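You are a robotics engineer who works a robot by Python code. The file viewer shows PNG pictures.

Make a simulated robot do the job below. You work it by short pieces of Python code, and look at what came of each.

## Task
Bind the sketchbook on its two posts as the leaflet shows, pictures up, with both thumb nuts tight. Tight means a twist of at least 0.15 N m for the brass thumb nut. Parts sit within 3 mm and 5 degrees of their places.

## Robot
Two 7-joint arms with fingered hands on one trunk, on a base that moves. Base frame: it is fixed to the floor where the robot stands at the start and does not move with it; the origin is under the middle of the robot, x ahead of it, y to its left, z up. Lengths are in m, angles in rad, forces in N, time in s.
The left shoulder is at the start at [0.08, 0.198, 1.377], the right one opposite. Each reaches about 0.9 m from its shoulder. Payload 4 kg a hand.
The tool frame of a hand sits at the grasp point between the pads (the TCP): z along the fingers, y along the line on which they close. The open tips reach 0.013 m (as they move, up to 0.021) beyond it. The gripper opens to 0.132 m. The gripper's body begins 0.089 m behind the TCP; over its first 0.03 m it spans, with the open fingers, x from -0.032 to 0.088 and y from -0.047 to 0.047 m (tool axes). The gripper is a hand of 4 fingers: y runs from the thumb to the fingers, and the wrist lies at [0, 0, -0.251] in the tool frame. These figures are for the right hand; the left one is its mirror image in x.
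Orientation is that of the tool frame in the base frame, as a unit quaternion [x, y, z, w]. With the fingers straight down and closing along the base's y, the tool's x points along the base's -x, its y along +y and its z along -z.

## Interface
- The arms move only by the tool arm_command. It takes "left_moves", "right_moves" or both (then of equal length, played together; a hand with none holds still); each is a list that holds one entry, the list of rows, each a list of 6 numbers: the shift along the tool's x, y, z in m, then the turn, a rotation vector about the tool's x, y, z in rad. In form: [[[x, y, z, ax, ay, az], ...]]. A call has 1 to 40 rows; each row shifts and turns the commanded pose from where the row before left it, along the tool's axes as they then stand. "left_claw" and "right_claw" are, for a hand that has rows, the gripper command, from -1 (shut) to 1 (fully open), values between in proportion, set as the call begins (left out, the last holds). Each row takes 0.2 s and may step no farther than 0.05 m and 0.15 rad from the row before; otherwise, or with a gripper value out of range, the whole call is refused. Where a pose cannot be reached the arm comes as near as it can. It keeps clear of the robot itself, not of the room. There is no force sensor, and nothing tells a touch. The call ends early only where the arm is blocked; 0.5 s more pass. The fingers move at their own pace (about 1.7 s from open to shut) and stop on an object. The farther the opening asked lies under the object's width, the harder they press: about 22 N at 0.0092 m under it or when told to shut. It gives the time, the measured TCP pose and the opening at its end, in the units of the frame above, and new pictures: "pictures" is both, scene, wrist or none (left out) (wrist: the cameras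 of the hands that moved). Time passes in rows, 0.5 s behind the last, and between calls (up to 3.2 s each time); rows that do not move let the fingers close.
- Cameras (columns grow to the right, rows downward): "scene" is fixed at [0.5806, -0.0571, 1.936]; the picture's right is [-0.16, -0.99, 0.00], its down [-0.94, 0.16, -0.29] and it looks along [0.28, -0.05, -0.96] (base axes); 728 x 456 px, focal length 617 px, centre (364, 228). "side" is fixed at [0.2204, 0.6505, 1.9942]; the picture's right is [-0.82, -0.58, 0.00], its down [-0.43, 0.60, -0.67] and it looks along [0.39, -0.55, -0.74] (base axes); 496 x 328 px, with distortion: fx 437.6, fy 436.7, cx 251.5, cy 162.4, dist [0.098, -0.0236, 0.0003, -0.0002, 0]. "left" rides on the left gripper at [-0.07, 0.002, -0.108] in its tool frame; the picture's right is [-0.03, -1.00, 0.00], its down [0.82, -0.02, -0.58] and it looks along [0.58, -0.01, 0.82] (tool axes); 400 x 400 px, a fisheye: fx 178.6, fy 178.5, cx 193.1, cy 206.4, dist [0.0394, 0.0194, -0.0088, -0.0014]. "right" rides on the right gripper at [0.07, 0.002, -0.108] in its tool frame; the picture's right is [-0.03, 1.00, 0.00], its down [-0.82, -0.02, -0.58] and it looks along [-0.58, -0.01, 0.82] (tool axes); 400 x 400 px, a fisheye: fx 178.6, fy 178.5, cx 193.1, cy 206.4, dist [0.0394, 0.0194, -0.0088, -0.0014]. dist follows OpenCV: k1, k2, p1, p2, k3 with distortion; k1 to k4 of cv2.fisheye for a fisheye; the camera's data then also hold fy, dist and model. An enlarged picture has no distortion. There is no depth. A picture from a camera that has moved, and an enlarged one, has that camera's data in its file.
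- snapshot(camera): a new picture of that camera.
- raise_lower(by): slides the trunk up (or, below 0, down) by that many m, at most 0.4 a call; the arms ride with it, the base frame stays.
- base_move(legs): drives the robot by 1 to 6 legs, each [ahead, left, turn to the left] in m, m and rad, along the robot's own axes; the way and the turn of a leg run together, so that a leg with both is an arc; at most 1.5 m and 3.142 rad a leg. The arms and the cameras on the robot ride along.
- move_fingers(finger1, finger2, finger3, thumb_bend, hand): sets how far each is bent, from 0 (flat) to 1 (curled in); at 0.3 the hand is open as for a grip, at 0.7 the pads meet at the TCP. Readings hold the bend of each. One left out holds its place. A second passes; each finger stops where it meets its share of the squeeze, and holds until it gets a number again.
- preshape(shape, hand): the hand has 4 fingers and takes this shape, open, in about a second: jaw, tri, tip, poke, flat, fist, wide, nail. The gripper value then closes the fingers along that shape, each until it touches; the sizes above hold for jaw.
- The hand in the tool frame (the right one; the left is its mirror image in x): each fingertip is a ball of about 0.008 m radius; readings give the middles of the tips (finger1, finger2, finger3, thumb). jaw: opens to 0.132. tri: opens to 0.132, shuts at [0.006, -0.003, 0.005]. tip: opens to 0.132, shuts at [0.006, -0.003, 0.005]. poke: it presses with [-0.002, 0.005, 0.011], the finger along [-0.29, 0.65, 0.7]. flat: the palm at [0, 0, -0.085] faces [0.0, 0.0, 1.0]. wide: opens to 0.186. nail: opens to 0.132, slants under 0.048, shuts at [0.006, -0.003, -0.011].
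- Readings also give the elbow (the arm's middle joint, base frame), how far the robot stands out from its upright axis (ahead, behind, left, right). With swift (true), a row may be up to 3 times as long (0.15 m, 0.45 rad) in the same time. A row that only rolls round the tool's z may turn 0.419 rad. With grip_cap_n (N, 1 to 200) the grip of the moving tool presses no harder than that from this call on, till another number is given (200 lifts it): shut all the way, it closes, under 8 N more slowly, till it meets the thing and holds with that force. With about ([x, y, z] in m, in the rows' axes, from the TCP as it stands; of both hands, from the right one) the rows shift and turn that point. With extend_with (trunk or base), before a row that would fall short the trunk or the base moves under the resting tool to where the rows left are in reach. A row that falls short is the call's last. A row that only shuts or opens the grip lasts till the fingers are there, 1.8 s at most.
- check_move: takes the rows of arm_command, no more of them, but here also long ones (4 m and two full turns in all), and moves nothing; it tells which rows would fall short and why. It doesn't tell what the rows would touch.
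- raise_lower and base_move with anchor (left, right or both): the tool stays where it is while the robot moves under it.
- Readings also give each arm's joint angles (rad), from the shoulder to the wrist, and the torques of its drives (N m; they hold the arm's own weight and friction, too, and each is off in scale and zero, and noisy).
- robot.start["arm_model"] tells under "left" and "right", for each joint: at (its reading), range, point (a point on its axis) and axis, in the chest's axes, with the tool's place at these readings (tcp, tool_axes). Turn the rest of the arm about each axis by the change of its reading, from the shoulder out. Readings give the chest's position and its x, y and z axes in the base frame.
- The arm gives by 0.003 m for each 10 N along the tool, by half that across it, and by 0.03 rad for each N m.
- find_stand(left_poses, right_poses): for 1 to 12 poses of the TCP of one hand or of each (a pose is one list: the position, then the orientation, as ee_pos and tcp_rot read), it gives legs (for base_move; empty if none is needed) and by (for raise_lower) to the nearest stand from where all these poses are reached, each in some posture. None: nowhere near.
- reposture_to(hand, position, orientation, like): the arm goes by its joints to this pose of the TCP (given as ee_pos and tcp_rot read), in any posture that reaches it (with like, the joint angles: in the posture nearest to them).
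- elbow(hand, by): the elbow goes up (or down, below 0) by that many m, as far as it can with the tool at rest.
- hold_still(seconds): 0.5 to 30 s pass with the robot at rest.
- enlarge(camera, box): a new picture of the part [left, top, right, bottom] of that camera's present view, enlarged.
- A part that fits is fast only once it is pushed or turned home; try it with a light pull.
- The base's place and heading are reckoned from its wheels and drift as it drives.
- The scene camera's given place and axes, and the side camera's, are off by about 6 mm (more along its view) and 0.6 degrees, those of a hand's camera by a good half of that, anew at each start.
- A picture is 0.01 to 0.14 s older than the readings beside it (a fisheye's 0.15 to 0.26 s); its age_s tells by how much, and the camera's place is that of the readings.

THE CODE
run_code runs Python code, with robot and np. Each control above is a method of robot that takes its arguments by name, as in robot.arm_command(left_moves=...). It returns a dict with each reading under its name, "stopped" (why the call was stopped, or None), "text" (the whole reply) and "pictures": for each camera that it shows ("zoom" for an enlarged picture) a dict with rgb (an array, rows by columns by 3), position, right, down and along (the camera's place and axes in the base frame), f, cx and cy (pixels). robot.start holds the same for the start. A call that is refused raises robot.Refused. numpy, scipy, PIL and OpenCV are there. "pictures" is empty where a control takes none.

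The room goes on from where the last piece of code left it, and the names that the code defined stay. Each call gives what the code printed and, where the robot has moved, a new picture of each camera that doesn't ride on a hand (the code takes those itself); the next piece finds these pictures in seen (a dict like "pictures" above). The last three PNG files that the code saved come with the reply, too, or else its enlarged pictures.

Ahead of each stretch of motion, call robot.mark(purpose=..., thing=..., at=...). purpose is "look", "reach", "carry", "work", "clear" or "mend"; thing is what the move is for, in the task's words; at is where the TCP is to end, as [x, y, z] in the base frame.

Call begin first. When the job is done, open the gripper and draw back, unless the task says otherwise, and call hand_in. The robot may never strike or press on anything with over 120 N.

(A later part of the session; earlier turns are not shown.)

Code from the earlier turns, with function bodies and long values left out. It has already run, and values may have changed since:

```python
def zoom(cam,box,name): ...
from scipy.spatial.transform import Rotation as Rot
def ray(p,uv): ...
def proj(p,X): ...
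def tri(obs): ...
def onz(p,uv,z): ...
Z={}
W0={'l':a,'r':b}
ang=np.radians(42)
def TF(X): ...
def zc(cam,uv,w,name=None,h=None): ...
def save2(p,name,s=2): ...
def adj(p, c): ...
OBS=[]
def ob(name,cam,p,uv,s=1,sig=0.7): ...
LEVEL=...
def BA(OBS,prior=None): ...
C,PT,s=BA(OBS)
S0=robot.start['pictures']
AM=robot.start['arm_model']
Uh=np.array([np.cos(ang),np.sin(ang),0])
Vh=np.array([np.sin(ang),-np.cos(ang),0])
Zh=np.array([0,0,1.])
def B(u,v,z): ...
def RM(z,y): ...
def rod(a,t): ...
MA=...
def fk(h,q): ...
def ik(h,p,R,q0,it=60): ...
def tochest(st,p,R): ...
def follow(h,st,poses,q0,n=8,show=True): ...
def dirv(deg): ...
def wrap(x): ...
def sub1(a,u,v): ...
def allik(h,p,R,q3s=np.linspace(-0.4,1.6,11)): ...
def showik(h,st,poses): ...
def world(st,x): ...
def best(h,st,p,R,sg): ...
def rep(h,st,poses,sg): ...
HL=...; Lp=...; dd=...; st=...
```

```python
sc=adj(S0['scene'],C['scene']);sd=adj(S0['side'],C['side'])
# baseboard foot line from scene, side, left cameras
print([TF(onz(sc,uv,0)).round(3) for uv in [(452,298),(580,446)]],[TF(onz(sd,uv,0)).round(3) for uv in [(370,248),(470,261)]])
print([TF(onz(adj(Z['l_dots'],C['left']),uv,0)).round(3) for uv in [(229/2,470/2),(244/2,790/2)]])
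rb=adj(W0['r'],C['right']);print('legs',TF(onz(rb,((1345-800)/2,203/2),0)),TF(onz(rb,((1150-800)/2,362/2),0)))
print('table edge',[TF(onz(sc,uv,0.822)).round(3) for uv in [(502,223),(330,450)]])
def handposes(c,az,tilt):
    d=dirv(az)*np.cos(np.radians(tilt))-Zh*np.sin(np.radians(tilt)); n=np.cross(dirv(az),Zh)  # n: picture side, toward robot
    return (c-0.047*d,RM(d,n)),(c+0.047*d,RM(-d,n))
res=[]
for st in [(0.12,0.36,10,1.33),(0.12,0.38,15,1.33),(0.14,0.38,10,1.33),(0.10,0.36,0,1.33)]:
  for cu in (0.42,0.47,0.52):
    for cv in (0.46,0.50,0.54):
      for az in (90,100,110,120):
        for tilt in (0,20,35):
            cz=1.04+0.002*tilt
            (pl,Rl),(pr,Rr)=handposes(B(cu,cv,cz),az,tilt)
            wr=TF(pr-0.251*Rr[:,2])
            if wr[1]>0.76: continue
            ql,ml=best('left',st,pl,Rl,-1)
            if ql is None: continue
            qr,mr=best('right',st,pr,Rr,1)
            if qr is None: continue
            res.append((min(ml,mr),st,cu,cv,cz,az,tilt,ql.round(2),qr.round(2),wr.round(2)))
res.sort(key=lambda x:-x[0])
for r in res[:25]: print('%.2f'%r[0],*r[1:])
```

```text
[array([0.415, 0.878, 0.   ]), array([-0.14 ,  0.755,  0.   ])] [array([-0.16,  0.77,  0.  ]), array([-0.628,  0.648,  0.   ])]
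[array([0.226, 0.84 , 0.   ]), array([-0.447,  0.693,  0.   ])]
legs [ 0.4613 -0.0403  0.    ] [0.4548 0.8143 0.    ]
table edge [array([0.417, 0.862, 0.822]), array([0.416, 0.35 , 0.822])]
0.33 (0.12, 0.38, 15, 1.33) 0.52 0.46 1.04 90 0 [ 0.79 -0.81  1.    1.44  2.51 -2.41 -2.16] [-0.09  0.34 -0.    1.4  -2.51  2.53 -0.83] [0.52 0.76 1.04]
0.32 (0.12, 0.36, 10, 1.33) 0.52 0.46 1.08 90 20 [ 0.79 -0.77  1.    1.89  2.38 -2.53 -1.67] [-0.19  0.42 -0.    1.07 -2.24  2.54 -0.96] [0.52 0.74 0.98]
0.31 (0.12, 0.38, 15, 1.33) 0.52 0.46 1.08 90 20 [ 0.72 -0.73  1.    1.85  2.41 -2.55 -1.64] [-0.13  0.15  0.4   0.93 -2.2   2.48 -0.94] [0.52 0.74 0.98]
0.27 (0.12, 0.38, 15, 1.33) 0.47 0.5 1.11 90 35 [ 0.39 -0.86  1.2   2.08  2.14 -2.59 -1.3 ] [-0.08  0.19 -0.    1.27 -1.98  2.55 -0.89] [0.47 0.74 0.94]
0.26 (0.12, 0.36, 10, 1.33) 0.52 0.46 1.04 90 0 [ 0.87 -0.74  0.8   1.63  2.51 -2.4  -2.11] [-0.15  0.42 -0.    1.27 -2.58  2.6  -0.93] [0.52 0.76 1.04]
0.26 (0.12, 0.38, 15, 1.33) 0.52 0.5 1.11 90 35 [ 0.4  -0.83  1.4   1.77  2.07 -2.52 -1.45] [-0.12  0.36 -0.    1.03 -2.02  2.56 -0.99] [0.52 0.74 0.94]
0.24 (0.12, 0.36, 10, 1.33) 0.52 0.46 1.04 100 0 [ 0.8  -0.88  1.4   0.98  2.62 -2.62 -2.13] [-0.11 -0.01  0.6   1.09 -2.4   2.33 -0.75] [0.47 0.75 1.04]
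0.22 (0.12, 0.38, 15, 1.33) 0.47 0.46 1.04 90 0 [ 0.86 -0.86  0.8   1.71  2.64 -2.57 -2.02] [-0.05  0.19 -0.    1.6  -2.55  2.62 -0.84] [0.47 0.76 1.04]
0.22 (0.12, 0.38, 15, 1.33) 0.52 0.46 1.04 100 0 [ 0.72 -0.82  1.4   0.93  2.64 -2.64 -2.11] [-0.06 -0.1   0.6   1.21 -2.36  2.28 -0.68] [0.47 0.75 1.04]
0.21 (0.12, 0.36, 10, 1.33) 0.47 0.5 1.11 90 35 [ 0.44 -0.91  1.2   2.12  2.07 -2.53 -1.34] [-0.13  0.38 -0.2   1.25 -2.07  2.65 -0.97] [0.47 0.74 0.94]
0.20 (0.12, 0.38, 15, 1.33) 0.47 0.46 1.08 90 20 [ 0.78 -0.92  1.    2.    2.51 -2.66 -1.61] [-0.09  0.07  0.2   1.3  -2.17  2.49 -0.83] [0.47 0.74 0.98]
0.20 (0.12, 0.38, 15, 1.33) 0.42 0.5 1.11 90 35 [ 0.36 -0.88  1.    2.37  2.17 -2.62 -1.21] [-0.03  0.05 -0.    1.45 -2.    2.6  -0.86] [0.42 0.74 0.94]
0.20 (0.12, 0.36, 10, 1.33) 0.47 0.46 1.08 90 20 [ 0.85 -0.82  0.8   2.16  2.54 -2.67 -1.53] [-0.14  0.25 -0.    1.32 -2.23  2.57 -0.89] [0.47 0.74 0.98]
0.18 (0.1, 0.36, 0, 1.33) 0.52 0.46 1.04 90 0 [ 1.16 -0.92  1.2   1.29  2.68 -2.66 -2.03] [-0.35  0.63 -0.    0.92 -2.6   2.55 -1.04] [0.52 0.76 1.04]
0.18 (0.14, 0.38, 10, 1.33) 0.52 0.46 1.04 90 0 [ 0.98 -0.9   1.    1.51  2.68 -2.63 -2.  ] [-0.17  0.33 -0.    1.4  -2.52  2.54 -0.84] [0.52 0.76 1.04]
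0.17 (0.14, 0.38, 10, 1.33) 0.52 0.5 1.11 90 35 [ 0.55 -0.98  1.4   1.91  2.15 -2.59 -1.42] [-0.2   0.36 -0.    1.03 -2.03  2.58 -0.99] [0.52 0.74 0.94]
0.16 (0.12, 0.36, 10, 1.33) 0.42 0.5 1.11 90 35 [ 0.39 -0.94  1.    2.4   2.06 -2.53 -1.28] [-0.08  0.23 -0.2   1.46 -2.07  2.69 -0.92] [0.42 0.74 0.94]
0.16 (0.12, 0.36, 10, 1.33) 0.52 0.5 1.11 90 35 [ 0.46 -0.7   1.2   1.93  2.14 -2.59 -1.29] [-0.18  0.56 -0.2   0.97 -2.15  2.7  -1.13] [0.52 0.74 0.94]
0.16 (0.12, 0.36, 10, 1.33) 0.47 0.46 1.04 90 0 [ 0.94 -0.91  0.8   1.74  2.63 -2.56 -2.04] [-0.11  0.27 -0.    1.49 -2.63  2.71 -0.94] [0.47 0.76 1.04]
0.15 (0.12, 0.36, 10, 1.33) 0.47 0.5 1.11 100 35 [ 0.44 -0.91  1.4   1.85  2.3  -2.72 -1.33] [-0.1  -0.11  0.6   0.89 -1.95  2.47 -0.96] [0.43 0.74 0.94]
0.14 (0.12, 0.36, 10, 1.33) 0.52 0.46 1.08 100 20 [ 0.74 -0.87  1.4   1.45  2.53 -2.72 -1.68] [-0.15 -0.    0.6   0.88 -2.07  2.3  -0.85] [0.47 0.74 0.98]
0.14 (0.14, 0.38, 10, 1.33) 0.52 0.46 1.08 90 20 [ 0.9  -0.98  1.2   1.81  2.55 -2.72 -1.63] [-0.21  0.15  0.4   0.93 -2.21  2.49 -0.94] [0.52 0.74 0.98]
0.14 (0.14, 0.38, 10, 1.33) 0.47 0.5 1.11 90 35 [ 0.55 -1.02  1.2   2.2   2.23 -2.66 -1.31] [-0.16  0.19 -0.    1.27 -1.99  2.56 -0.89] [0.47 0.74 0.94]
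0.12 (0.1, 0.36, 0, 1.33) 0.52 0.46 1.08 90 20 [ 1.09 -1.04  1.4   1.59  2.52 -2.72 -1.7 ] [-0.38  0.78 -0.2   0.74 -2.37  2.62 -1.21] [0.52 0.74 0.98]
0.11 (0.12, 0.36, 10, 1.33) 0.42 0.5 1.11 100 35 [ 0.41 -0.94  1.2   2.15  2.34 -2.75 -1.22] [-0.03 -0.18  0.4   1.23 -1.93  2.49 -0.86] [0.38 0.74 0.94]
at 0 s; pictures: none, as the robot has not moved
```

```python
print('lamp',[TF(onz(rb,((u-800)/2,v/2),0.0)).round(2) for u,v in [(990,50),(1035,45),(975,87),(1122,60),(990,125),(1090,10),(940,100)]])
LAST=dict(robot.start)
def pose(h,r=None):
    r=r or LAST
    return np.array(r[h+'_ee_pos']),Rot.from_quat(r[h+'_tcp_rot']).as_matrix()
def torows(p0,R0,path):
    rows=[]
    for p,R in path:
        rows.append([float(x) for x in np.r_[R0.T@(p-p0),Rot.from_matrix(R0.T@R).as_rotvec()]]);p0,R0=p,R
    return rows
ST=(0.125,0.38,12,1.376)
def asnow(p,R):
    pc,Rc=tochest(ST,p,R);return pc+np.array([0,0,1.376]),Rc
(pl,Rl),(pr,Rr)=handposes(B(0.52,0.46,1.05),90,0)
RPL=RM(Uh,Zh)
path=[(B(0.44,0.52,0.95),RPL),(pr+0.04*Vh,Rr),(pr,Rr),(B(0.475,0.52,0.92),RPL),(B(0.475,0.52,0.875),RPL),(B(0.44,0.52,0.875),RPL)]
r=robot.check_move(right_moves=[torows(*pose('right'),[asnow(*x) for x in path])]);print(r['text'])
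for z in (1.376,1.34):
    st=ST[:3]+(z,);print(st)
    Lp=[('rackR',B(0.63,0.74,0.94),RM(-Zh,-Uh)),('liftB',B(0.47,0.745,1.0),RM(-Zh,-Uh)),('hand',pl,Rl),('strip1',B(0.756,0.41,0.845),RM(-Zh,Vh)),('post',B(0.546,0.44,0.92),RM(-Zh,Vh)),('black',B(0.716,0.58,0.84),RM(-Zh,Vh)),('nutN',B(0.724,0.616,0.84),RM(-Zh,Vh)),('nutF',B(0.766,0.63,0.84),RM(-Zh,Vh)),('postN',B(0.49,0.44,0.92),RM(-Zh,Vh))]
    rep('left',st,Lp,-1)
    rep('right',st,[('p%d'%i,)+x for i,x in enumerate(path)],1)
```

```text
lamp [array([-0.66,  0.39,  0.  ]), array([-0.54,  0.29,  0.  ]), array([-0.61,  0.5 ,  0.  ]), array([-0.3 ,  0.17,  0.  ]), array([-0.48,  0.57,  0.  ]), array([-0.49,  0.11,  0.  ]), array([-0.7 ,  0.61,  0.  ])]
right hand would fall short: row 1, 2, 3, 4, 5, 6 (row 1: joint 4, 5 at its end (1 is at the shoulder); short by 0.126 m and 1.1 rad; another posture of the arm reaches the last pose; with extend_with the robot looks for a place from which the rows are in reach)
right fingertips at the last pose, as now bent (base frame): [[0.337, 0.054, 0.95], [0.355, 0.022, 0.95], [0.355, 0.022, 0.802], [0.337, 0.054, 0.802]]
(0.125, 0.38, 12, 1.376)
   left rackR    0.52 [-0.45  0.85  0.2   0.56  0.65 -1.97 -1.53] elb [0.46 0.49 1.21] j3 [0.36 0.35 1.27] wr(robot) [ 0.62 -0.06 -0.18] reach 0.625
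   left liftB    0.41 [-0.7   0.36  0.8   0.74  0.95 -2.45 -0.97] elb [0.37 0.46 1.19] j3 [0.31 0.3  1.22] wr(robot) [ 0.48 -0.14 -0.12] reach 0.542
   left hand     0.32 [ 0.89 -0.82  1.    1.34  2.54 -2.51 -2.21] elb [0.24 0.27 1.1 ] j3 [0.18 0.29 1.26] wr(robot) [ 0.23  0.39 -0.33] reach 0.407
   left strip1   0.73 [ 0.19  0.23  0.6   0.77  0.63 -1.94 -0.6 ] elb [0.47 0.31 1.13] j3 [0.33 0.26 1.21] wr(robot) [ 0.56  0.29 -0.28] reach 0.566
   left post     0.36 [-0.12 -0.54  1.    1.47  0.99 -2.5   0.06] elb [0.31 0.26 1.1 ] j3 [0.22 0.2  1.23] wr(robot) [ 0.39  0.16 -0.2 ] reach 0.379
   left black    0.52 [-0.14  0.52  0.4   0.55  0.55 -1.78 -0.36] elb [0.48 0.4  1.16] j3 [0.36 0.3  1.23] wr(robot) [ 0.61  0.12 -0.28] reach 0.609
   left nutN     0.45 [-0.18  0.83 -0.    0.58  0.51 -1.69 -0.35] elb [0.5  0.42 1.18] j3 [0.39 0.33 1.26] wr(robot) [ 0.64  0.1  -0.28] reach 0.635
   left nutF none
   left postN    0.36 [-0.25 -0.69  1.    1.62  0.99 -2.5   0.18] elb [0.28 0.23 1.1 ] j3 [0.21 0.17 1.25] wr(robot) [ 0.35  0.13 -0.2 ] reach 0.344
   right p0       0.45 [-1.17 -0.71  0.2   1.74  0.94  0.83 -1.26] elb [-0.03  0.69  1.08] j3 [0.01 0.66 1.25] wr(robot) [ 0.13 -0.09 -0.43] reach 0.442
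   right p1       0.12 [-0.07  0.51 -0.2   1.27 -2.74  2.74 -1.16] elb [0.25 0.66 1.08] j3 [0.17 0.63 1.23] wr(robot) [ 0.55 -0.16 -0.33] reach 0.575
   right p2       0.29 [-0.15  0.36 -0.    1.25 -2.57  2.54 -0.97] elb [0.24 0.65 1.07] j3 [0.15 0.61 1.22] wr(robot) [ 0.53 -0.13 -0.33] reach 0.562
   right p3       0.37 [-1.02 -0.78  0.6   1.3   0.7   0.77 -0.98] elb [-0.    0.64  1.08] j3 [-0.01  0.65  1.26] wr(robot) [ 0.16 -0.07 -0.46] reach 0.479
   right p4       0.46 [-1.02 -0.69  0.6   1.06  0.54  0.88 -0.85] elb [0.02 0.63 1.08] j3 [0.   0.64 1.25] wr(robot) [ 0.16 -0.07 -0.5 ] reach 0.522
   right p5       0.39 [-1.17 -0.76  0.6   1.11  0.64  1.01 -0.96] elb [0.01 0.66 1.08] j3 [0.   0.66 1.25] wr(robot) [ 0.13 -0.09 -0.5 ] reach 0.515
(0.125, 0.38, 12, 1.34)
   left rackR    0.44 [-0.45  0.8   0.4   0.48  0.7  -2.06 -1.48] elb [0.46 0.49 1.2 ] j3 [0.36 0.35 1.22] wr(robot) [ 0.62 -0.06 -0.15] reach 0.615
   left liftB    0.38 [-0.7   0.35  1.    0.57  0.97 -2.49 -0.94] elb [0.37 0.46 1.18] j3 [0.31 0.3  1.18] wr(robot) [ 0.48 -0.14 -0.09] reach 0.535
   left hand     0.28 [ 0.89 -0.84  1.    1.47  2.58 -2.51 -2.09] elb [0.23 0.27 1.07] j3 [0.17 0.29 1.23] wr(robot) [ 0.23  0.39 -0.29] reach 0.379
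   left strip1   0.74 [ 0.19  0.22  0.6   0.89  0.73 -2.12 -0.51] elb [0.47 0.31 1.09] j3 [0.33 0.26 1.18] wr(robot) [ 0.56  0.29 -0.24] reach 0.549
   left post     0.26 [-0.12 -0.74  1.4   1.24  0.95 -2.45  0.02] elb [0.31 0.26 1.11] j3 [0.2  0.18 1.22] wr(robot) [ 0.39  0.16 -0.17] reach 0.360
   left black    0.47 [-0.14  0.44  0.6   0.51  0.6  -1.88 -0.31] elb [0.48 0.39 1.13] j3 [0.35 0.29 1.19] wr(robot) [ 0.61  0.12 -0.25] reach 0.593
   left nutN     0.37 [-0.18  0.66  0.4   0.41  0.55 -1.77 -0.32] elb [0.5  0.42 1.16] j3 [0.37 0.32 1.21] wr(robot) [ 0.64  0.1  -0.25] reach 0.620
   left nutF none
   left postN    0.24 [-0.25 -0.79  1.2   1.57  1.08 -2.62  0.28] elb [0.28 0.24 1.08] j3 [0.21 0.17 1.22] wr(robot) [ 0.35  0.13 -0.17] reach 0.323
   right p0       0.40 [-1.17 -0.75  0.2   1.89  1.07  0.79 -1.4 ] elb [-0.04  0.69  1.05] j3 [0.   0.66 1.22] wr(robot) [ 0.13 -0.09 -0.39] reach 0.408
   right p1       0.14 [-0.07  0.41 -0.    1.29 -2.68  2.72 -1.03] elb [0.24 0.66 1.05] j3 [0.15 0.62 1.19] wr(robot) [ 0.55 -0.16 -0.29] reach 0.556
   right p2       0.34 [-0.15  0.35 -0.    1.37 -2.51  2.53 -0.84] elb [0.23 0.65 1.04] j3 [0.15 0.61 1.18] wr(robot) [ 0.53 -0.13 -0.29] reach 0.542
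   right p3       0.42 [-1.02 -0.73  0.4   1.6   0.9   0.67 -1.17] elb [-0.02  0.65  1.04] j3 [-0.    0.64  1.22] wr(robot) [ 0.16 -0.07 -0.42] reach 0.445
   right p4       0.39 [-1.02 -0.76  0.6   1.25  0.67  0.79 -0.95] elb [0.   0.64 1.05] j3 [-0.01  0.65  1.22] wr(robot) [ 0.16 -0.07 -0.46] reach 0.488
   right p5       0.41 [-1.17 -0.75  0.4   1.44  0.78  0.91 -1.1 ] elb [-0.02  0.67  1.05] j3 [0.   0.66 1.22] wr(robot) [ 0.13 -0.09 -0.46] reach 0.480
at 0 s; pictures: scene, side
```

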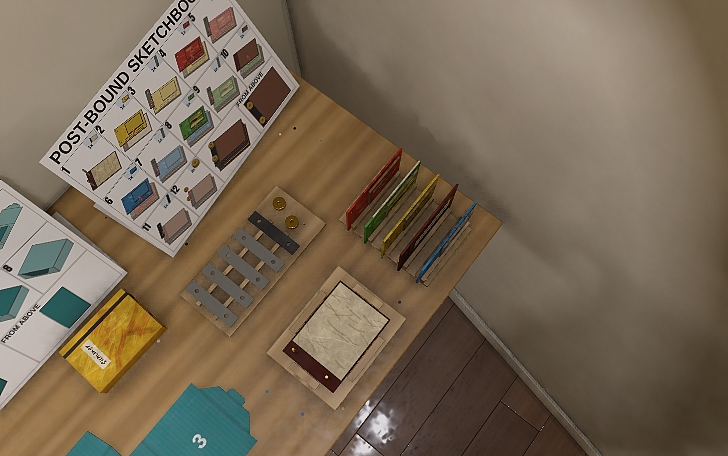

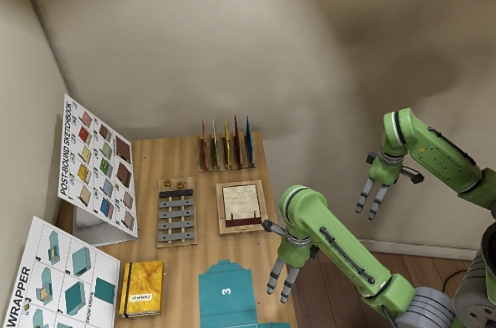

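```python
def P7(p,R): return [float(x) for x in np.r_[p,Rot.from_matrix(R).as_quat()]]
for cu,cv,az,tilt in [(0.52,0.445,90,0),(0.52,0.46,90,0),(0.55,0.46,90,0),(0.55,0.46,90,10),(0.52,0.47,90,15)]:
    (pl,Rl),(pr,Rr)=handposes(B(cu,cv,1.07),az,tilt)
    r=robot.find_stand(left_poses=[P7(*asnow(pl,Rl)),P7(*asnow(pl-0.03*Rl[:,2],Rl))],right_poses=[P7(*asnow(pr,Rr)),P7(*asnow(pr-0.03*Rr[:,2],Rr))]);print(cu,cv,az,tilt,r['text'])
r=robot.find_stand(right_poses=[P7(*asnow(*x)) for x in [path[0]]+path[3:]]);print(r['text'])
# right arm: joint-space route to the ready pose, as rows
q0=np.array(LAST['right_joint angles']);q1,_=best('right',ST,B(0.44,0.53,0.95),RPL,1)
def jpath(h,q0,q1,n): return [(lambda f:(f[0]+np.array([0,0,1.376]),f[1]))(fk(h,q0+(q1-q0)*k/n)) for k in range(1,n+1)]
jp=jpath('right',q0,q1,10)
for p,R in jp: print(world(ST,p-np.array([0,0,1.376])).round(2),R[:,2].round(2))
r=robot.check_move(right_moves=[torows(*pose('right'),jp+[asnow(*x) for x in path])]);print(r['text'])
```

```text
0.52 0.445 90 0 legs: []
by: -0.1
0.52 0.46 90 0 legs: []
by: -0.1
0.55 0.46 90 0 legs: []
by: -0.2
0.55 0.46 90 10 legs: []
by: -0.2
0.52 0.47 90 15 legs: []
by: -0.2
legs: []
by: 0.0
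[0.34 0.72 1.  ] [ 0.04 -0.25 -0.97]
[0.33 0.76 0.98] [ 0.12 -0.48 -0.87]
[0.33 0.78 0.98] [ 0.26 -0.64 -0.72]
[0.34 0.8  0.99] [ 0.44 -0.72 -0.54]
[0.37 0.8  1.  ] [ 0.63 -0.7  -0.35]
[0.4  0.77 1.01] [ 0.8  -0.57 -0.18]
[0.43 0.73 1.01] [ 0.93 -0.36 -0.04]
[0.45 0.67 1.01] [ 1.   -0.08  0.04]
[0.46 0.6  0.99] [0.97 0.22 0.06]
[0.44 0.53 0.95] [ 0.87  0.5  -0.  ]
every row is in reach
right fingertips at the last pose, as now bent (base frame): [[0.337, 0.053, 0.95], [0.355, 0.022, 0.95], [0.355, 0.022, 0.802], [0.337, 0.053, 0.802]]
at 0 s; pictures: scene, side
```

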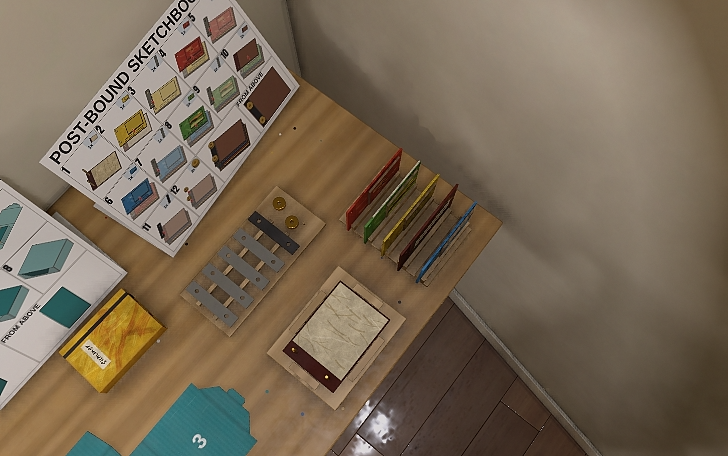

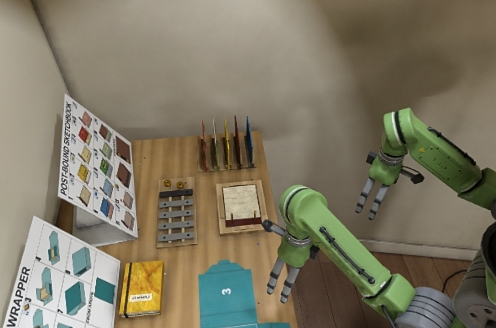

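```python
for cu,cv,cz,az,tilt in [(0.52,0.46,1.05,90,0),(0.52,0.45,1.07,90,0),(0.52,0.45,1.12,90,0),(0.52,0.45,1.15,90,0),(0.52,0.44,1.12,95,0),(0.52,0.47,1.12,90,10)]:
    (pl,Rl),(pr,Rr)=handposes(B(cu,cv,cz),az,tilt)
    t=[]
    for h,p,R in [('left',pl,Rl),('left',pl-0.03*Rl[:,2],Rl),('right',pr,Rr),('right',pr-0.03*Rr[:,2],Rr)]:
        r=robot.find_stand(**{h+'_poses':[P7(*asnow(p,R))]});q,mg=best(h,ST,p,R,-1 if h=='left' else 1);t.append((r['legs'],r['by'],round(float(mg),2)))
    print(cu,cv,cz,az,tilt,t)
r=robot.find_stand(left_poses=[P7(*asnow(p,R)) for n,p,R in Lp if n not in('nutF','hand','nutN')]);print(r['text'])
```

```text
0.52 0.46 1.05 90 0 [([], 0.0, 0.32), ([], 0.0, 0.1), ([], -0.1, 0.29), ([], -0.1, 0.17)]
0.52 0.45 1.07 90 0 [([], 0.0, 0.23), ([], -0.1, -0.06), ([], -0.1, 0.35), ([], -0.1, 0.24)]
0.52 0.45 1.12 90 0 [([], 0.0, 0.19), ([], 0.0, -0.1), ([], 0.0, 0.38), ([], -0.1, 0.27)]
0.52 0.45 1.15 90 0 [([], 0.0, 0.16), ([], 0.0, -0.12), ([], 0.0, 0.4), ([], 0.0, 0.29)]
0.52 0.44 1.12 95 0 [([], 0.0, 0.01), ([], -0.1, -1.0), ([], 0.0, 0.5), ([], 0.0, 0.43)]
0.52 0.47 1.12 90 10 [([], 0.0, 0.37), ([], 0.0, 0.14), ([], -0.1, 0.36), ([], -0.1, 0.21)]
legs: [[0.075, -0.075, 0.0]]
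by: 0.0
at 0 s; pictures: scene, side
```

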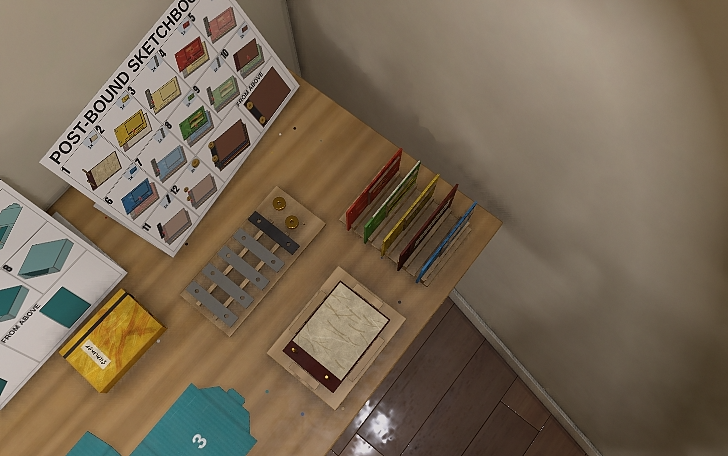

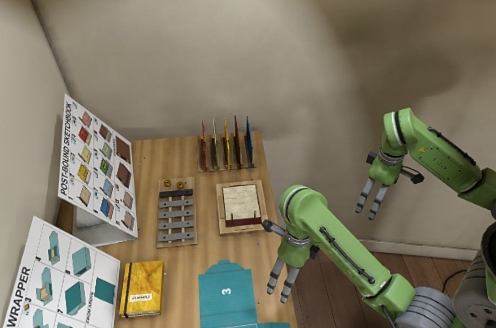

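```python
def chk(h,path):
    r=robot.check_move(**{h+'_moves':[torows(*pose(h),path)]});return r['text'].split('\n')[0]
print(chk('left',[asnow(B(0.55,0.74,1.0),RM(-Zh,-Uh)),asnow(B(0.63,0.74,1.0),RM(-Zh,-Uh)),asnow(B(0.63,0.74,0.935),RM(-Zh,-Uh)),asnow(B(0.47,0.74,1.0),RM(-Zh,-Uh))]))
print(chk('left',[asnow(B(0.756,0.41,0.84),RM(-Zh,-Vh)),asnow(B(0.716,0.58,0.84),RM(-Zh,-Vh)),asnow(B(0.724,0.616,0.84),RM(-Zh,-Vh)),asnow(B(0.766,0.63,0.84),RM(-Zh,-Vh))]))
print(B(*ST[:2],0))
```

```text
every row is in reach
left hand would fall short: row 4 (row 4: the arm is stretched; short by 0.026 m and 0.0 rad; the last pose is in reach with the trunk moved by -0.05 m; with extend_with the robot looks for a place from which the rows are in reach)
[ 0.3472 -0.1988  0.    ]
at 0 s; pictures: scene, side
```

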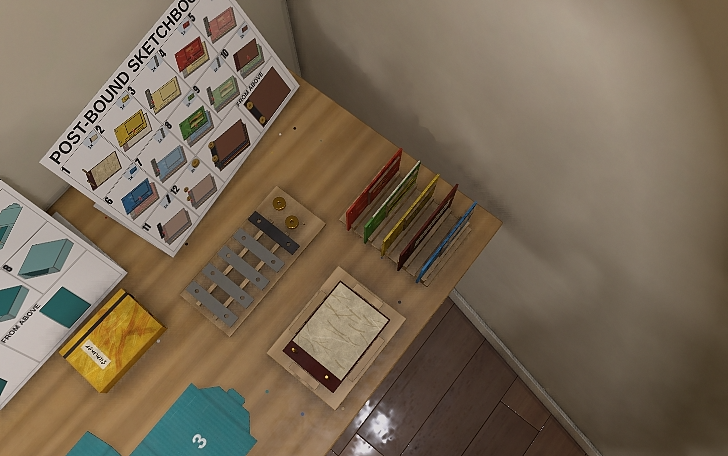

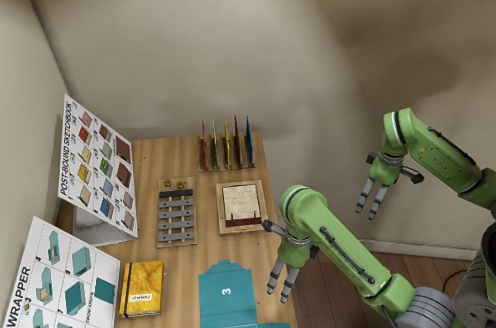

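```python
Z['s_r1']=zc('scene',(435,180),120);save2(Z['s_r1'],'z1.png')
Z['s_r2']=zc('scene',(385,245),130);save2(Z['s_r2'],'z2.png')
Z['d_r']=zc('side',(227,143),90);save2(Z['d_r'],'z3.png',3)
```

```text
at 0 s; pictures: z1.png, z2.png, z3.png
```

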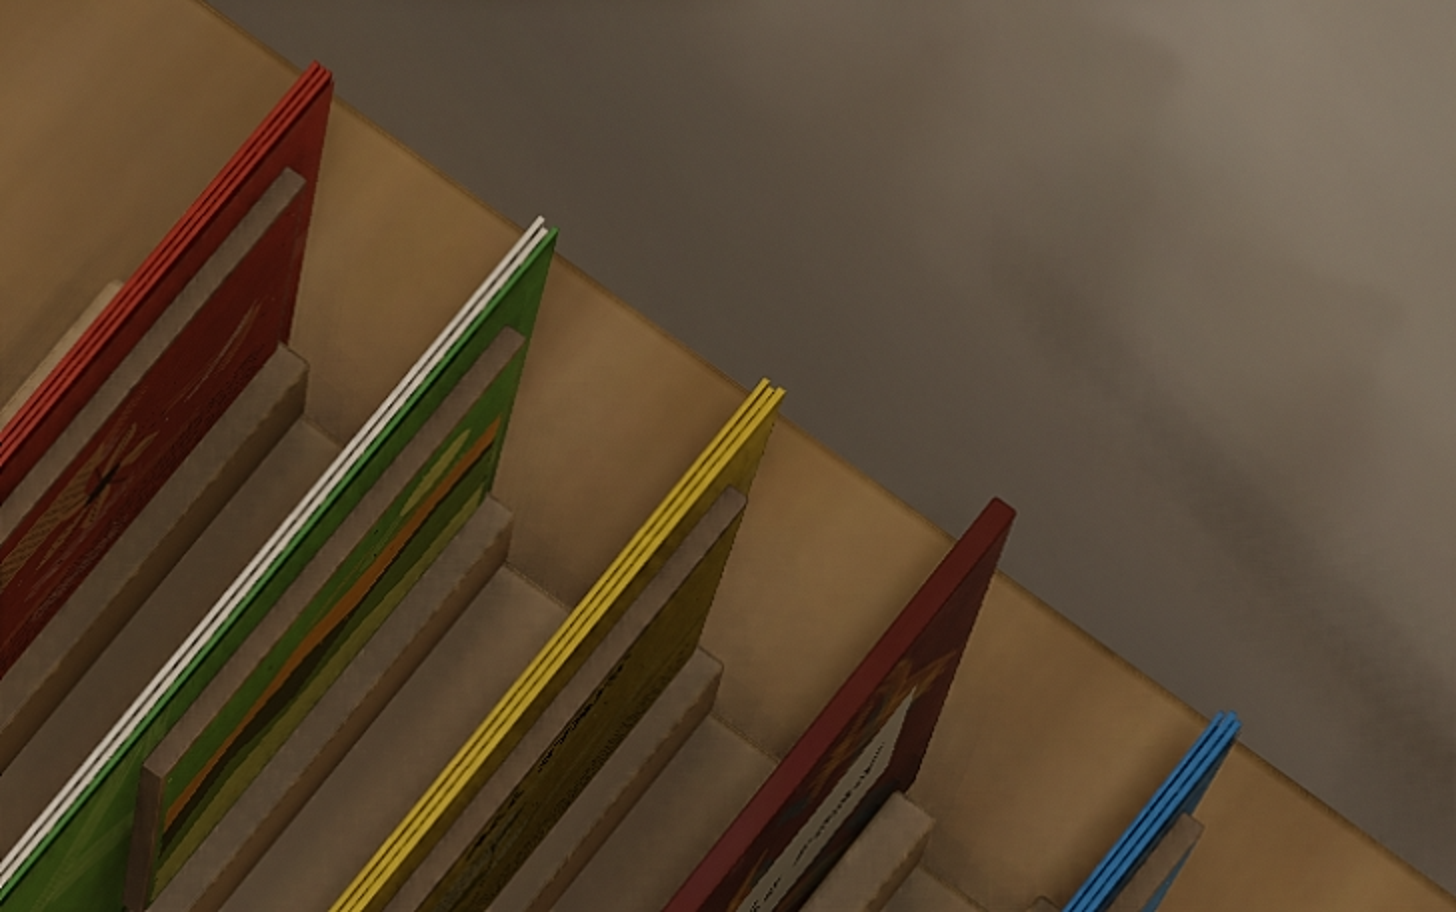

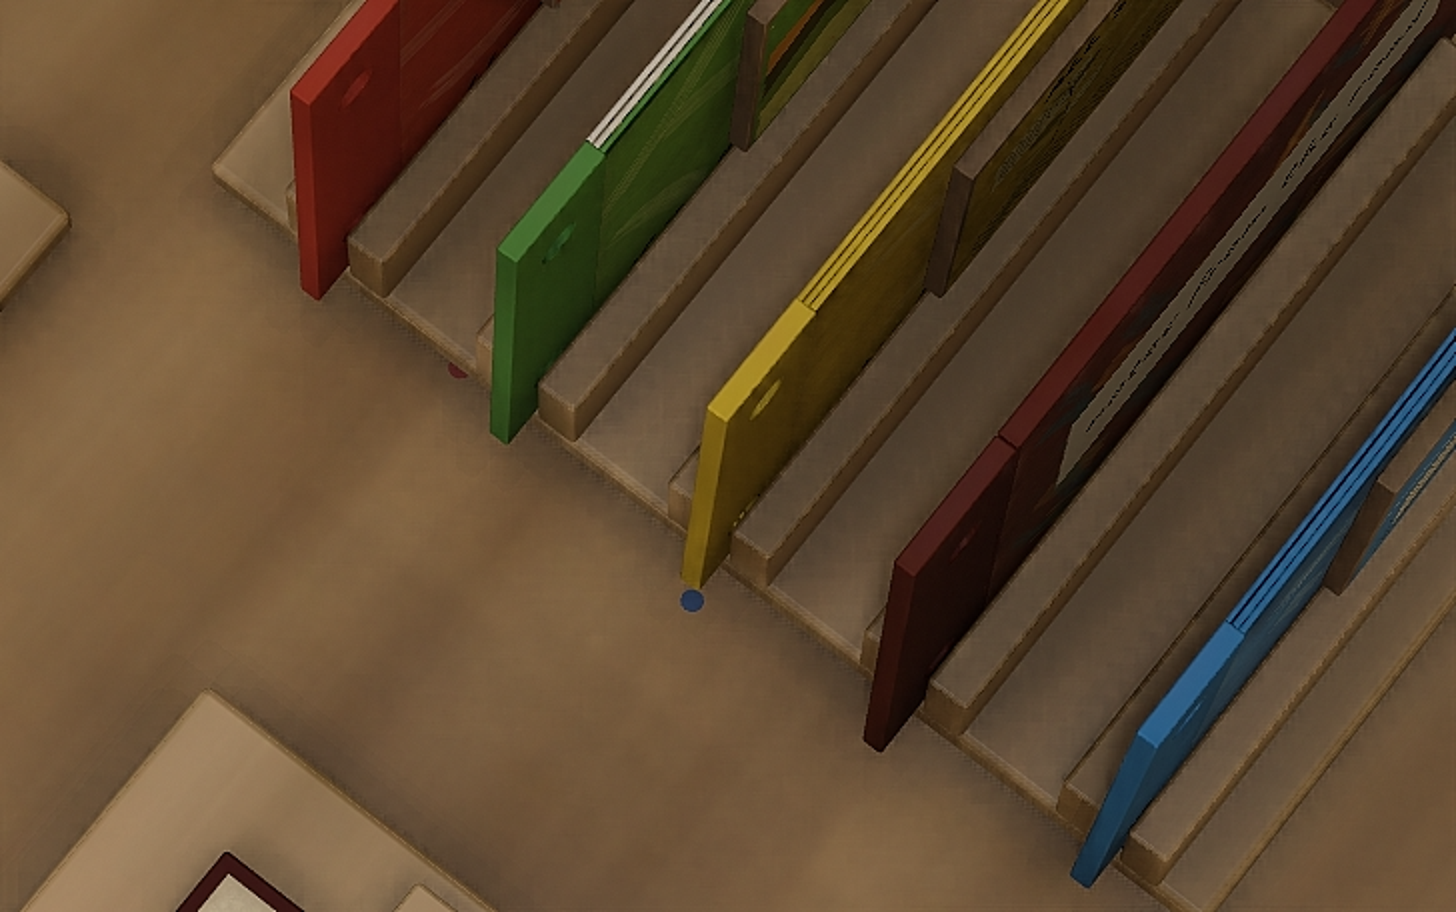

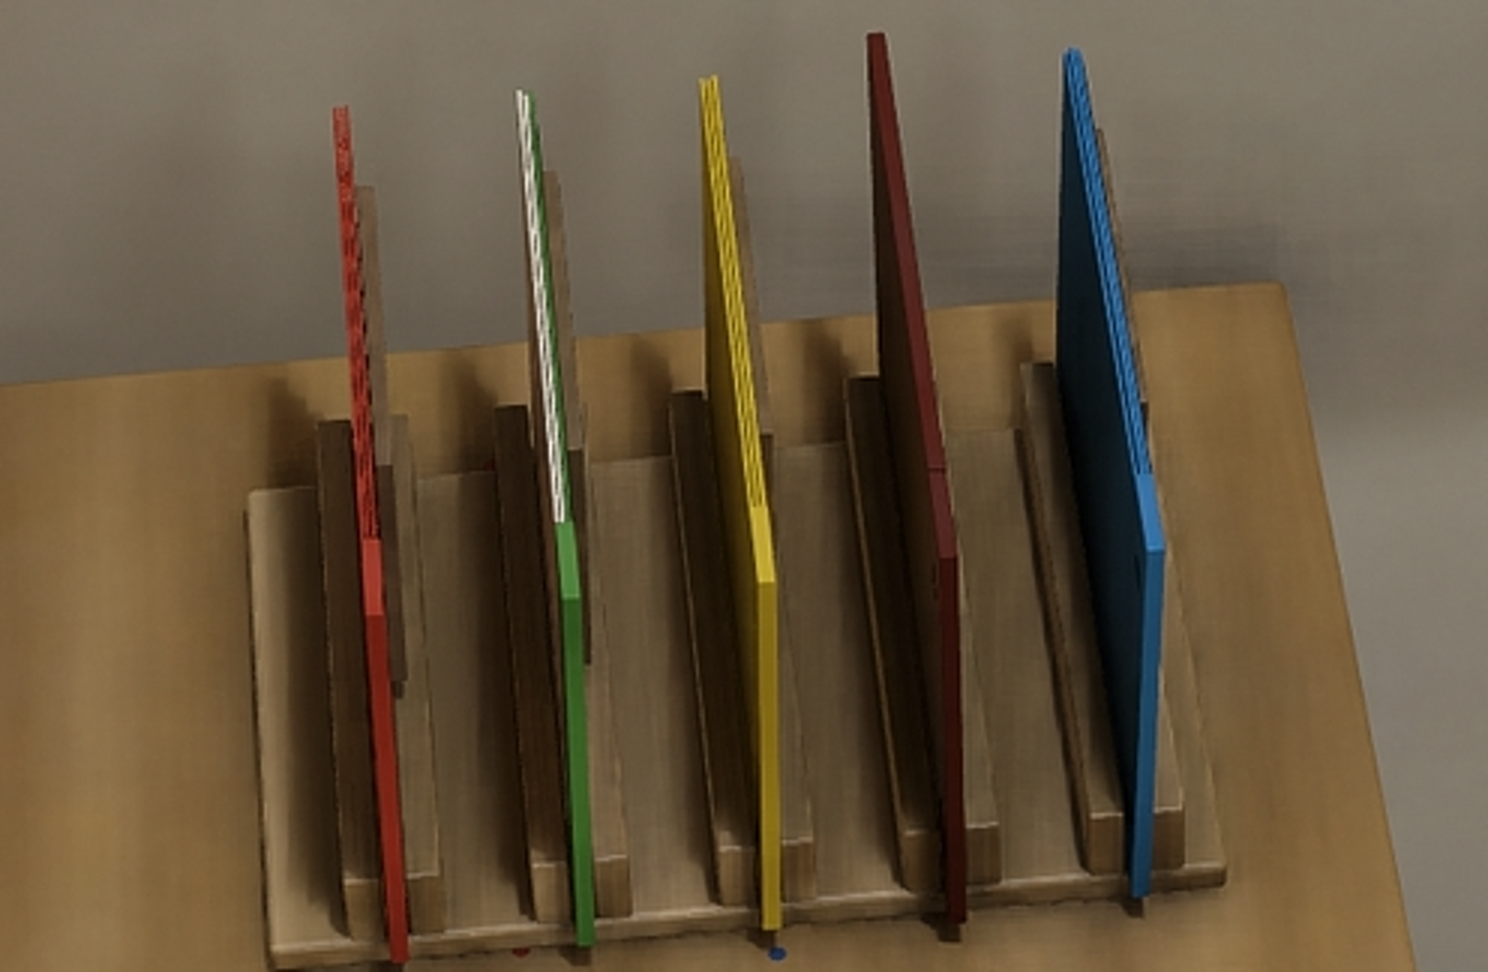

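```python
rk={'red':((324,68),(340,107),(301,97),(375,614),(311,292),(399,961)),
'green':((549,223),(525,91),(508,255),(570,598),(500,437),(585,944)),
'yellow':((774,385),(708,77),(717,413),(766,582),(691,583),(771,928)),
'cover':((1006,505),(875,34),(906,568),(948,557),(873,745),(956,922)),
'blue':((1230,717),(1072,50),(1148,739),(1154,549),(1081,881),(1141,895))}
for k,v in rk.items():
    out=[]
    for n,ps,a_,b_ in [('E',Z['s_r1'],v[0],v[1]),('H',Z['s_r2'],v[2],v[3]),('B',Z['s_r2'],v[4],v[5])]:
        ob(k+n,'scene',ps,a_,2,1.2);ob(k+n,'side',Z['d_r'],b_,3,1.0)
    LEVEL.append([k+'E',k+'H'])
C,PT,s=BA(OBS);print(s.cost,len(s.fun),C)
for k in rk: print(k,[TF(PT[k+n]) for n in 'EHB'])
s1=adj(Z['s_r1'],C['scene']);s2=adj(Z['s_r2'],C['scene']);dr=adj(Z['d_r'],C['side'])
for n,a_,b_ in [('green pic hinge-top',(s1,(153,768)),(575,449)),('green pic end-top',(s1,(516,333)),(548,171)),('red pic end',(s1,(297,174)),(365,187)),('yellow pic hinge',(s2,(964,171)),(766,434)),('green hingeline',(s2,(596,146)),(564,522)),('cover hingeline',(s2,(1007,441)),(935,470))]:
    X,e=tri([(a_[0],np.array(a_[1])/2),(dr,np.array(b_)/3)]);print(n,TF(X),e)
print('thick',np.linalg.norm(onz(s2,(497/2,247/2),0.936)-onz(s2,(518/2,262/2),0.936)),np.linalg.norm(onz(s2,(896/2,561/2),0.94)-onz(s2,(916/2,575/2),0.94)))
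print(TF(PT['pF']),TF(PT['pN']),TF(PT['dB']))
```

```text
17.312905162613152 290 {'scene': array([-0.0019, -0.0017,  0.0075,  0.0051, -0.0067,  0.0035]), 'side': array([-0.0011, -0.0001, -0.0026, -0.0089,  0.0045, -0.0029]), 'left': array([-0.0004,  0.002 ,  0.0009, -0.003 , -0.0033,  0.0015]), 'right': array([-0.0012,  0.0008,  0.0006, -0.0066, -0.002 , -0.0037])}
red [array([0.6303, 0.8206, 0.9386]), array([0.6303, 0.6683, 0.9386]), array([0.6332, 0.6685, 0.8303])]
green [array([0.5903, 0.8214, 0.9385]), array([0.5904, 0.6682, 0.9385]), array([0.593 , 0.6684, 0.8306])]
yellow [array([0.5503, 0.8212, 0.9386]), array([0.5506, 0.6681, 0.9386]), array([0.553 , 0.6683, 0.8306])]
cover [array([0.5131, 0.8245, 0.9443]), array([0.5135, 0.6653, 0.9443]), array([0.5131, 0.6652, 0.8307])]
blue [array([0.4705, 0.8204, 0.9388]), array([0.4706, 0.668 , 0.9388]), array([0.4729, 0.6681, 0.8311])]
green pic hinge-top [0.5868 0.7253 0.9239] [0.0002, 0.0002]
green pic end-top [0.5866 0.8102 0.9245] [0.0001, 0.0001]
red pic end [0.6266 0.8107 0.9237] [0.0, 0.0]
yellow pic hinge [0.5466 0.7251 0.924 ] [0.0003, 0.0003]
green hingeline [0.5905 0.6897 0.9388] [0.0001, 0.0001]
cover hingeline [0.5136 0.6898 0.9449] [0.0001, 0.0001]
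thick 0.003943366215944358 0.0036132835079473167
[0.5617 0.4389 0.894 ] [0.4898 0.4388 0.8941] [0.4891 0.3653 0.8226]
at 0 s; pictures: none, as the robot has not moved
```

```python
from scipy.ndimage import uniform_filter1d
CMD={h:pose(h) for h in ('left','right')}
def interp(a,b,t): return a[0]+(b[0]-a[0])*t, a[1]@Rot.from_rotvec(t*Rot.from_matrix(a[1].T@b[1]).as_rotvec()).as_matrix()
def traj(start,wps,v=0.04,w=0.13,blend=1.0,ease=1.5):
    # wps: (p,R) or (p,R,v); returns the poses, one a row
    pts=[start]+[x[:2] for x in wps];L=[]
    for a_,b_,x in zip(pts[:-1],pts[1:],wps):
        vv=x[2] if len(x)>2 else v
        L.append(max(np.linalg.norm(b_[0]-a_[0])/vv,Rot.from_matrix(a_[1].T@b_[1]).magnitude()/w,1e-6))
    S=np.r_[0,np.cumsum(L)];T=S[-1]
    def at(s):
        s=min(max(s,0),T);i=min(np.searchsorted(S,s,side='right')-1,len(L)-1);return interp(pts[i],pts[i+1],(s-S[i])/L[i])
    wd=max(blend,ease);n=int(np.ceil(T+wd-1e-6));out=[]
    for k in range(1,n+1):
        c=(T+wd)*k/n-wd/2
        ss=[at(c+x) for x in np.linspace(-wd/2,wd/2,9)]
        out.append((np.mean([x[0] for x in ss],0),Rot.from_matrix(np.array([x[1] for x in ss])).mean().as_matrix()))
    out[-1]=pts[-1];return out
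def status(r=None):
    r=r or LAST
    for h in ('left','right'):
        p,R=pose(h,r);e=Rot.from_matrix(CMD[h][1].T@R).as_rotvec()
        print(h,'at',TF(p),'off mm',(TF(p-CMD[h][0])*1000).round(1),'rot',e.round(4),'gap',r[h+'_finger_gap'],'q',np.round(r[h+'_joint angles'],2),'elb',TF(r[h+'_elbow']).round(2))
    print('t',r['clock'],'chest',r['chest position'],'stopped',r['stopped'])
def upd(r):
    LAST.update({k:v for k,v in r.items()});return r
def run(left=None,right=None,quiet=False,**kw):
    tr={h:list(t) for h,t in (('left',left),('right',right)) if t is not None}
    n=max(len(t) for t in tr.values())
    for h in tr: tr[h]+= [tr[h][-1] if tr[h] else CMD[h]]*(n-len(tr[h]))
    for i in range(0,n,40):
        a={h+'_moves':[torows(*CMD[h],tr[h][i:i+40])] for h in tr}
        r=upd(robot.arm_command(**a,**kw))
        for h in tr: CMD[h]=tr[h][i:i+40][-1]
        if r['stopped']: print('STOPPED',r['text']);break
    if not quiet: status(r)
    return r
def hold(h,n): return [CMD[h]]*n
def claw(gap): return float(np.clip(2*gap/0.132-1,-1,1))
def check(**tr):
    a={}
    n=max(len(t) for t in tr.values());step=int(np.ceil(n/40))
    for h,t in tr.items():
        t=list(t)+[t[-1]]*(n-len(t));t=t[::-1][::step][::-1];a[h+'_moves']=[torows(*CMD[h],t)]
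    return robot.check_move(**a)['text'].split('fingertips at')[0]
q0=np.array(LAST['right_joint angles']);RREADY=(B(0.43,0.53,0.96),RPL);q1,_=best('right',ST,*RREADY,1)
jr=jpath('right',q0,q1,8);jr[-1]=asnow(*RREADY)
tR=traj(CMD['right'],jr,v=0.045,w=0.14);print(len(tR),check(right=tR))
LREADY=(B(0.55,0.62,1.05),RM(-Zh,-Uh));ql1,_=best('left',ST,*LREADY,-1);ql0=np.array(LAST['left_joint angles']);print(ql0,ql1)
jl=jpath('left',ql0,ql1,16)
for p,R in jl: print(p.round(2),R[:,2].round(2))
HP=handposes(B(0.52,0.465,1.10),90,10)
print(check(left=jl+[asnow(*HP[0])]))
```

```text
35 every row is in reach
right 
[-0.068 -0.66   1.644  1.065  1.888  2.815 -2.756] [-0.4404 -0.0643  1.4     0.6716  1.1388 -2.6877 -1.0391]
[0.46 0.24 1.05] [ 0.14  0.3  -0.94]
[0.51 0.29 1.09] [ 0.3   0.54 -0.79]
[0.56 0.32 1.15] [ 0.48  0.68 -0.55]
[0.61 0.32 1.22] [ 0.65  0.71 -0.27]
[0.65 0.28 1.29] [0.79 0.61 0.  ]
[0.68 0.22 1.35] [0.88 0.41 0.23]
[0.69 0.14 1.39] [0.91 0.14 0.39]
[0.69 0.05 1.4 ] [ 0.88 -0.17  0.44]
[ 0.67 -0.03  1.39] [ 0.79 -0.47  0.39]
[ 0.64 -0.1   1.35] [ 0.66 -0.72  0.23]
[ 0.6  -0.15  1.29] [ 0.5  -0.87  0.  ]
[ 0.56 -0.17  1.22] [ 0.33 -0.9  -0.27]
[ 0.53 -0.16  1.16] [ 0.19 -0.81 -0.55]
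[ 0.5  -0.13  1.1 ] [ 0.07 -0.61 -0.79]
[ 0.49 -0.07  1.06] [ 0.01 -0.33 -0.94]
[0.49 0.   1.05] [-0.  0. -1.]
left hand would fall short: row 17 (row 17: the arm would meet the robot's body; short by 0.104 m and 0.681 rad; another posture of the arm reaches the last pose; with extend_with the robot looks for a place from which the rows are in reach)
left
at 0 s; pictures: scene, side
```

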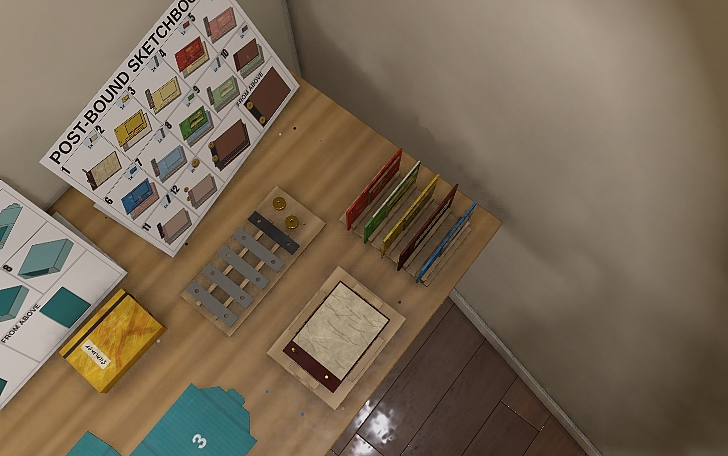

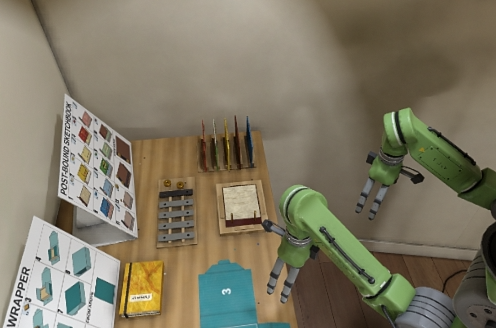

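```python
def chkL(extra):
    t=robot.check_move(left_moves=[torows(*CMD['left'],jl+extra)])['text'].split('\n')[0]
    return t[:130]
print(chkL([(np.array([0.55,0.02,1.1]),RM([0,-1,0],[-1,0,0]))]))
for cu,cv,cz,az,tilt in [(0.52,0.465,1.05,90,0),(0.56,0.465,1.08,90,0),(0.56,0.48,1.08,90,10),(0.56,0.50,1.10,90,25),(0.6,0.48,1.08,90,10),(0.56,0.46,1.08,80,0),(0.6,0.46,1.08,85,0),(0.52,0.50,1.12,90,35)]:
    hp=handposes(B(cu,cv,cz),az,tilt)
    print(cu,cv,cz,az,tilt,chkL([asnow(*hp[0])]),best('left',ST,*hp[0],-1),best('right',ST,*hp[1],1)[1])
```

```text
every row is in reach
0.52 0.465 1.05 90 0 left hand would fall short: row 17 (row 17: the arm would meet the robot's body; short by 0.108 m and 0.838 rad; another posture o (array([ 0.8675, -0.7252,  0.8   ,  1.4962,  2.5324, -2.4707, -2.1785]), np.float64(0.32995743500279096)) 0.27517792210051484
0.56 0.465 1.08 90 0 left hand would fall short: row 17 (row 17: the arm would meet the robot's body; short by 0.11 m and 0.855 rad; another posture of (array([ 0.8192, -0.496 ,  0.6   ,  1.6317,  2.5092, -2.3703, -2.0796]), np.float64(0.35318346159479175)) 0.3359080775497163
0.56 0.48 1.08 90 10 left hand would fall short: row 17 (row 17: the arm would meet the robot's body; short by 0.094 m and 0.681 rad; another posture o (array([ 0.7511, -0.4899,  0.6   ,  1.7964,  2.3387, -2.3324, -1.9752]), np.float64(0.5236669983711963)) 0.2897269902189685
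0.56 0.5 1.1 90 25 left hand would fall short: row 17 (row 17: the arm would meet the robot's body; short by 0.07 m and 0.436 rad; another posture of (array([ 0.5928, -0.3863,  0.6   ,  2.0287,  2.1827, -2.4198, -1.6106]), np.float64(0.4425658316660308)) -0.0028995149282251553
0.6 0.48 1.08 90 10 every row is in reach (array([ 0.7223, -0.3641,  0.6   ,  1.6726,  2.2991, -2.2856, -2.0017]), np.float64(0.5632632899176397)) 0.3076349011221349
0.56 0.46 1.08 80 0 left hand would fall short: row 17 (row 17: the arm would meet the robot's body; short by 0.109 m and 0.82 rad; another posture of (array([ 0.8865, -0.6559,  0.6   ,  1.765 ,  2.3674, -2.1909, -2.2291]), np.float64(0.4949109263126421)) 0.00044104526296484536
0.6 0.46 1.08 85 0 every row is in reach (array([ 0.8179, -0.4493,  0.6   ,  1.5879,  2.394 , -2.2194, -2.1806]), np.float64(0.46833538478569947)) 0.200951331949478
0.52 0.5 1.12 90 35 every row is in reach (array([ 0.491 , -0.8173,  1.2   ,  1.8993,  2.0584, -2.5099, -1.5215]), np.float64(0.3346613166814857)) 0.05467684381808846
at 0 s; pictures: scene, side
```

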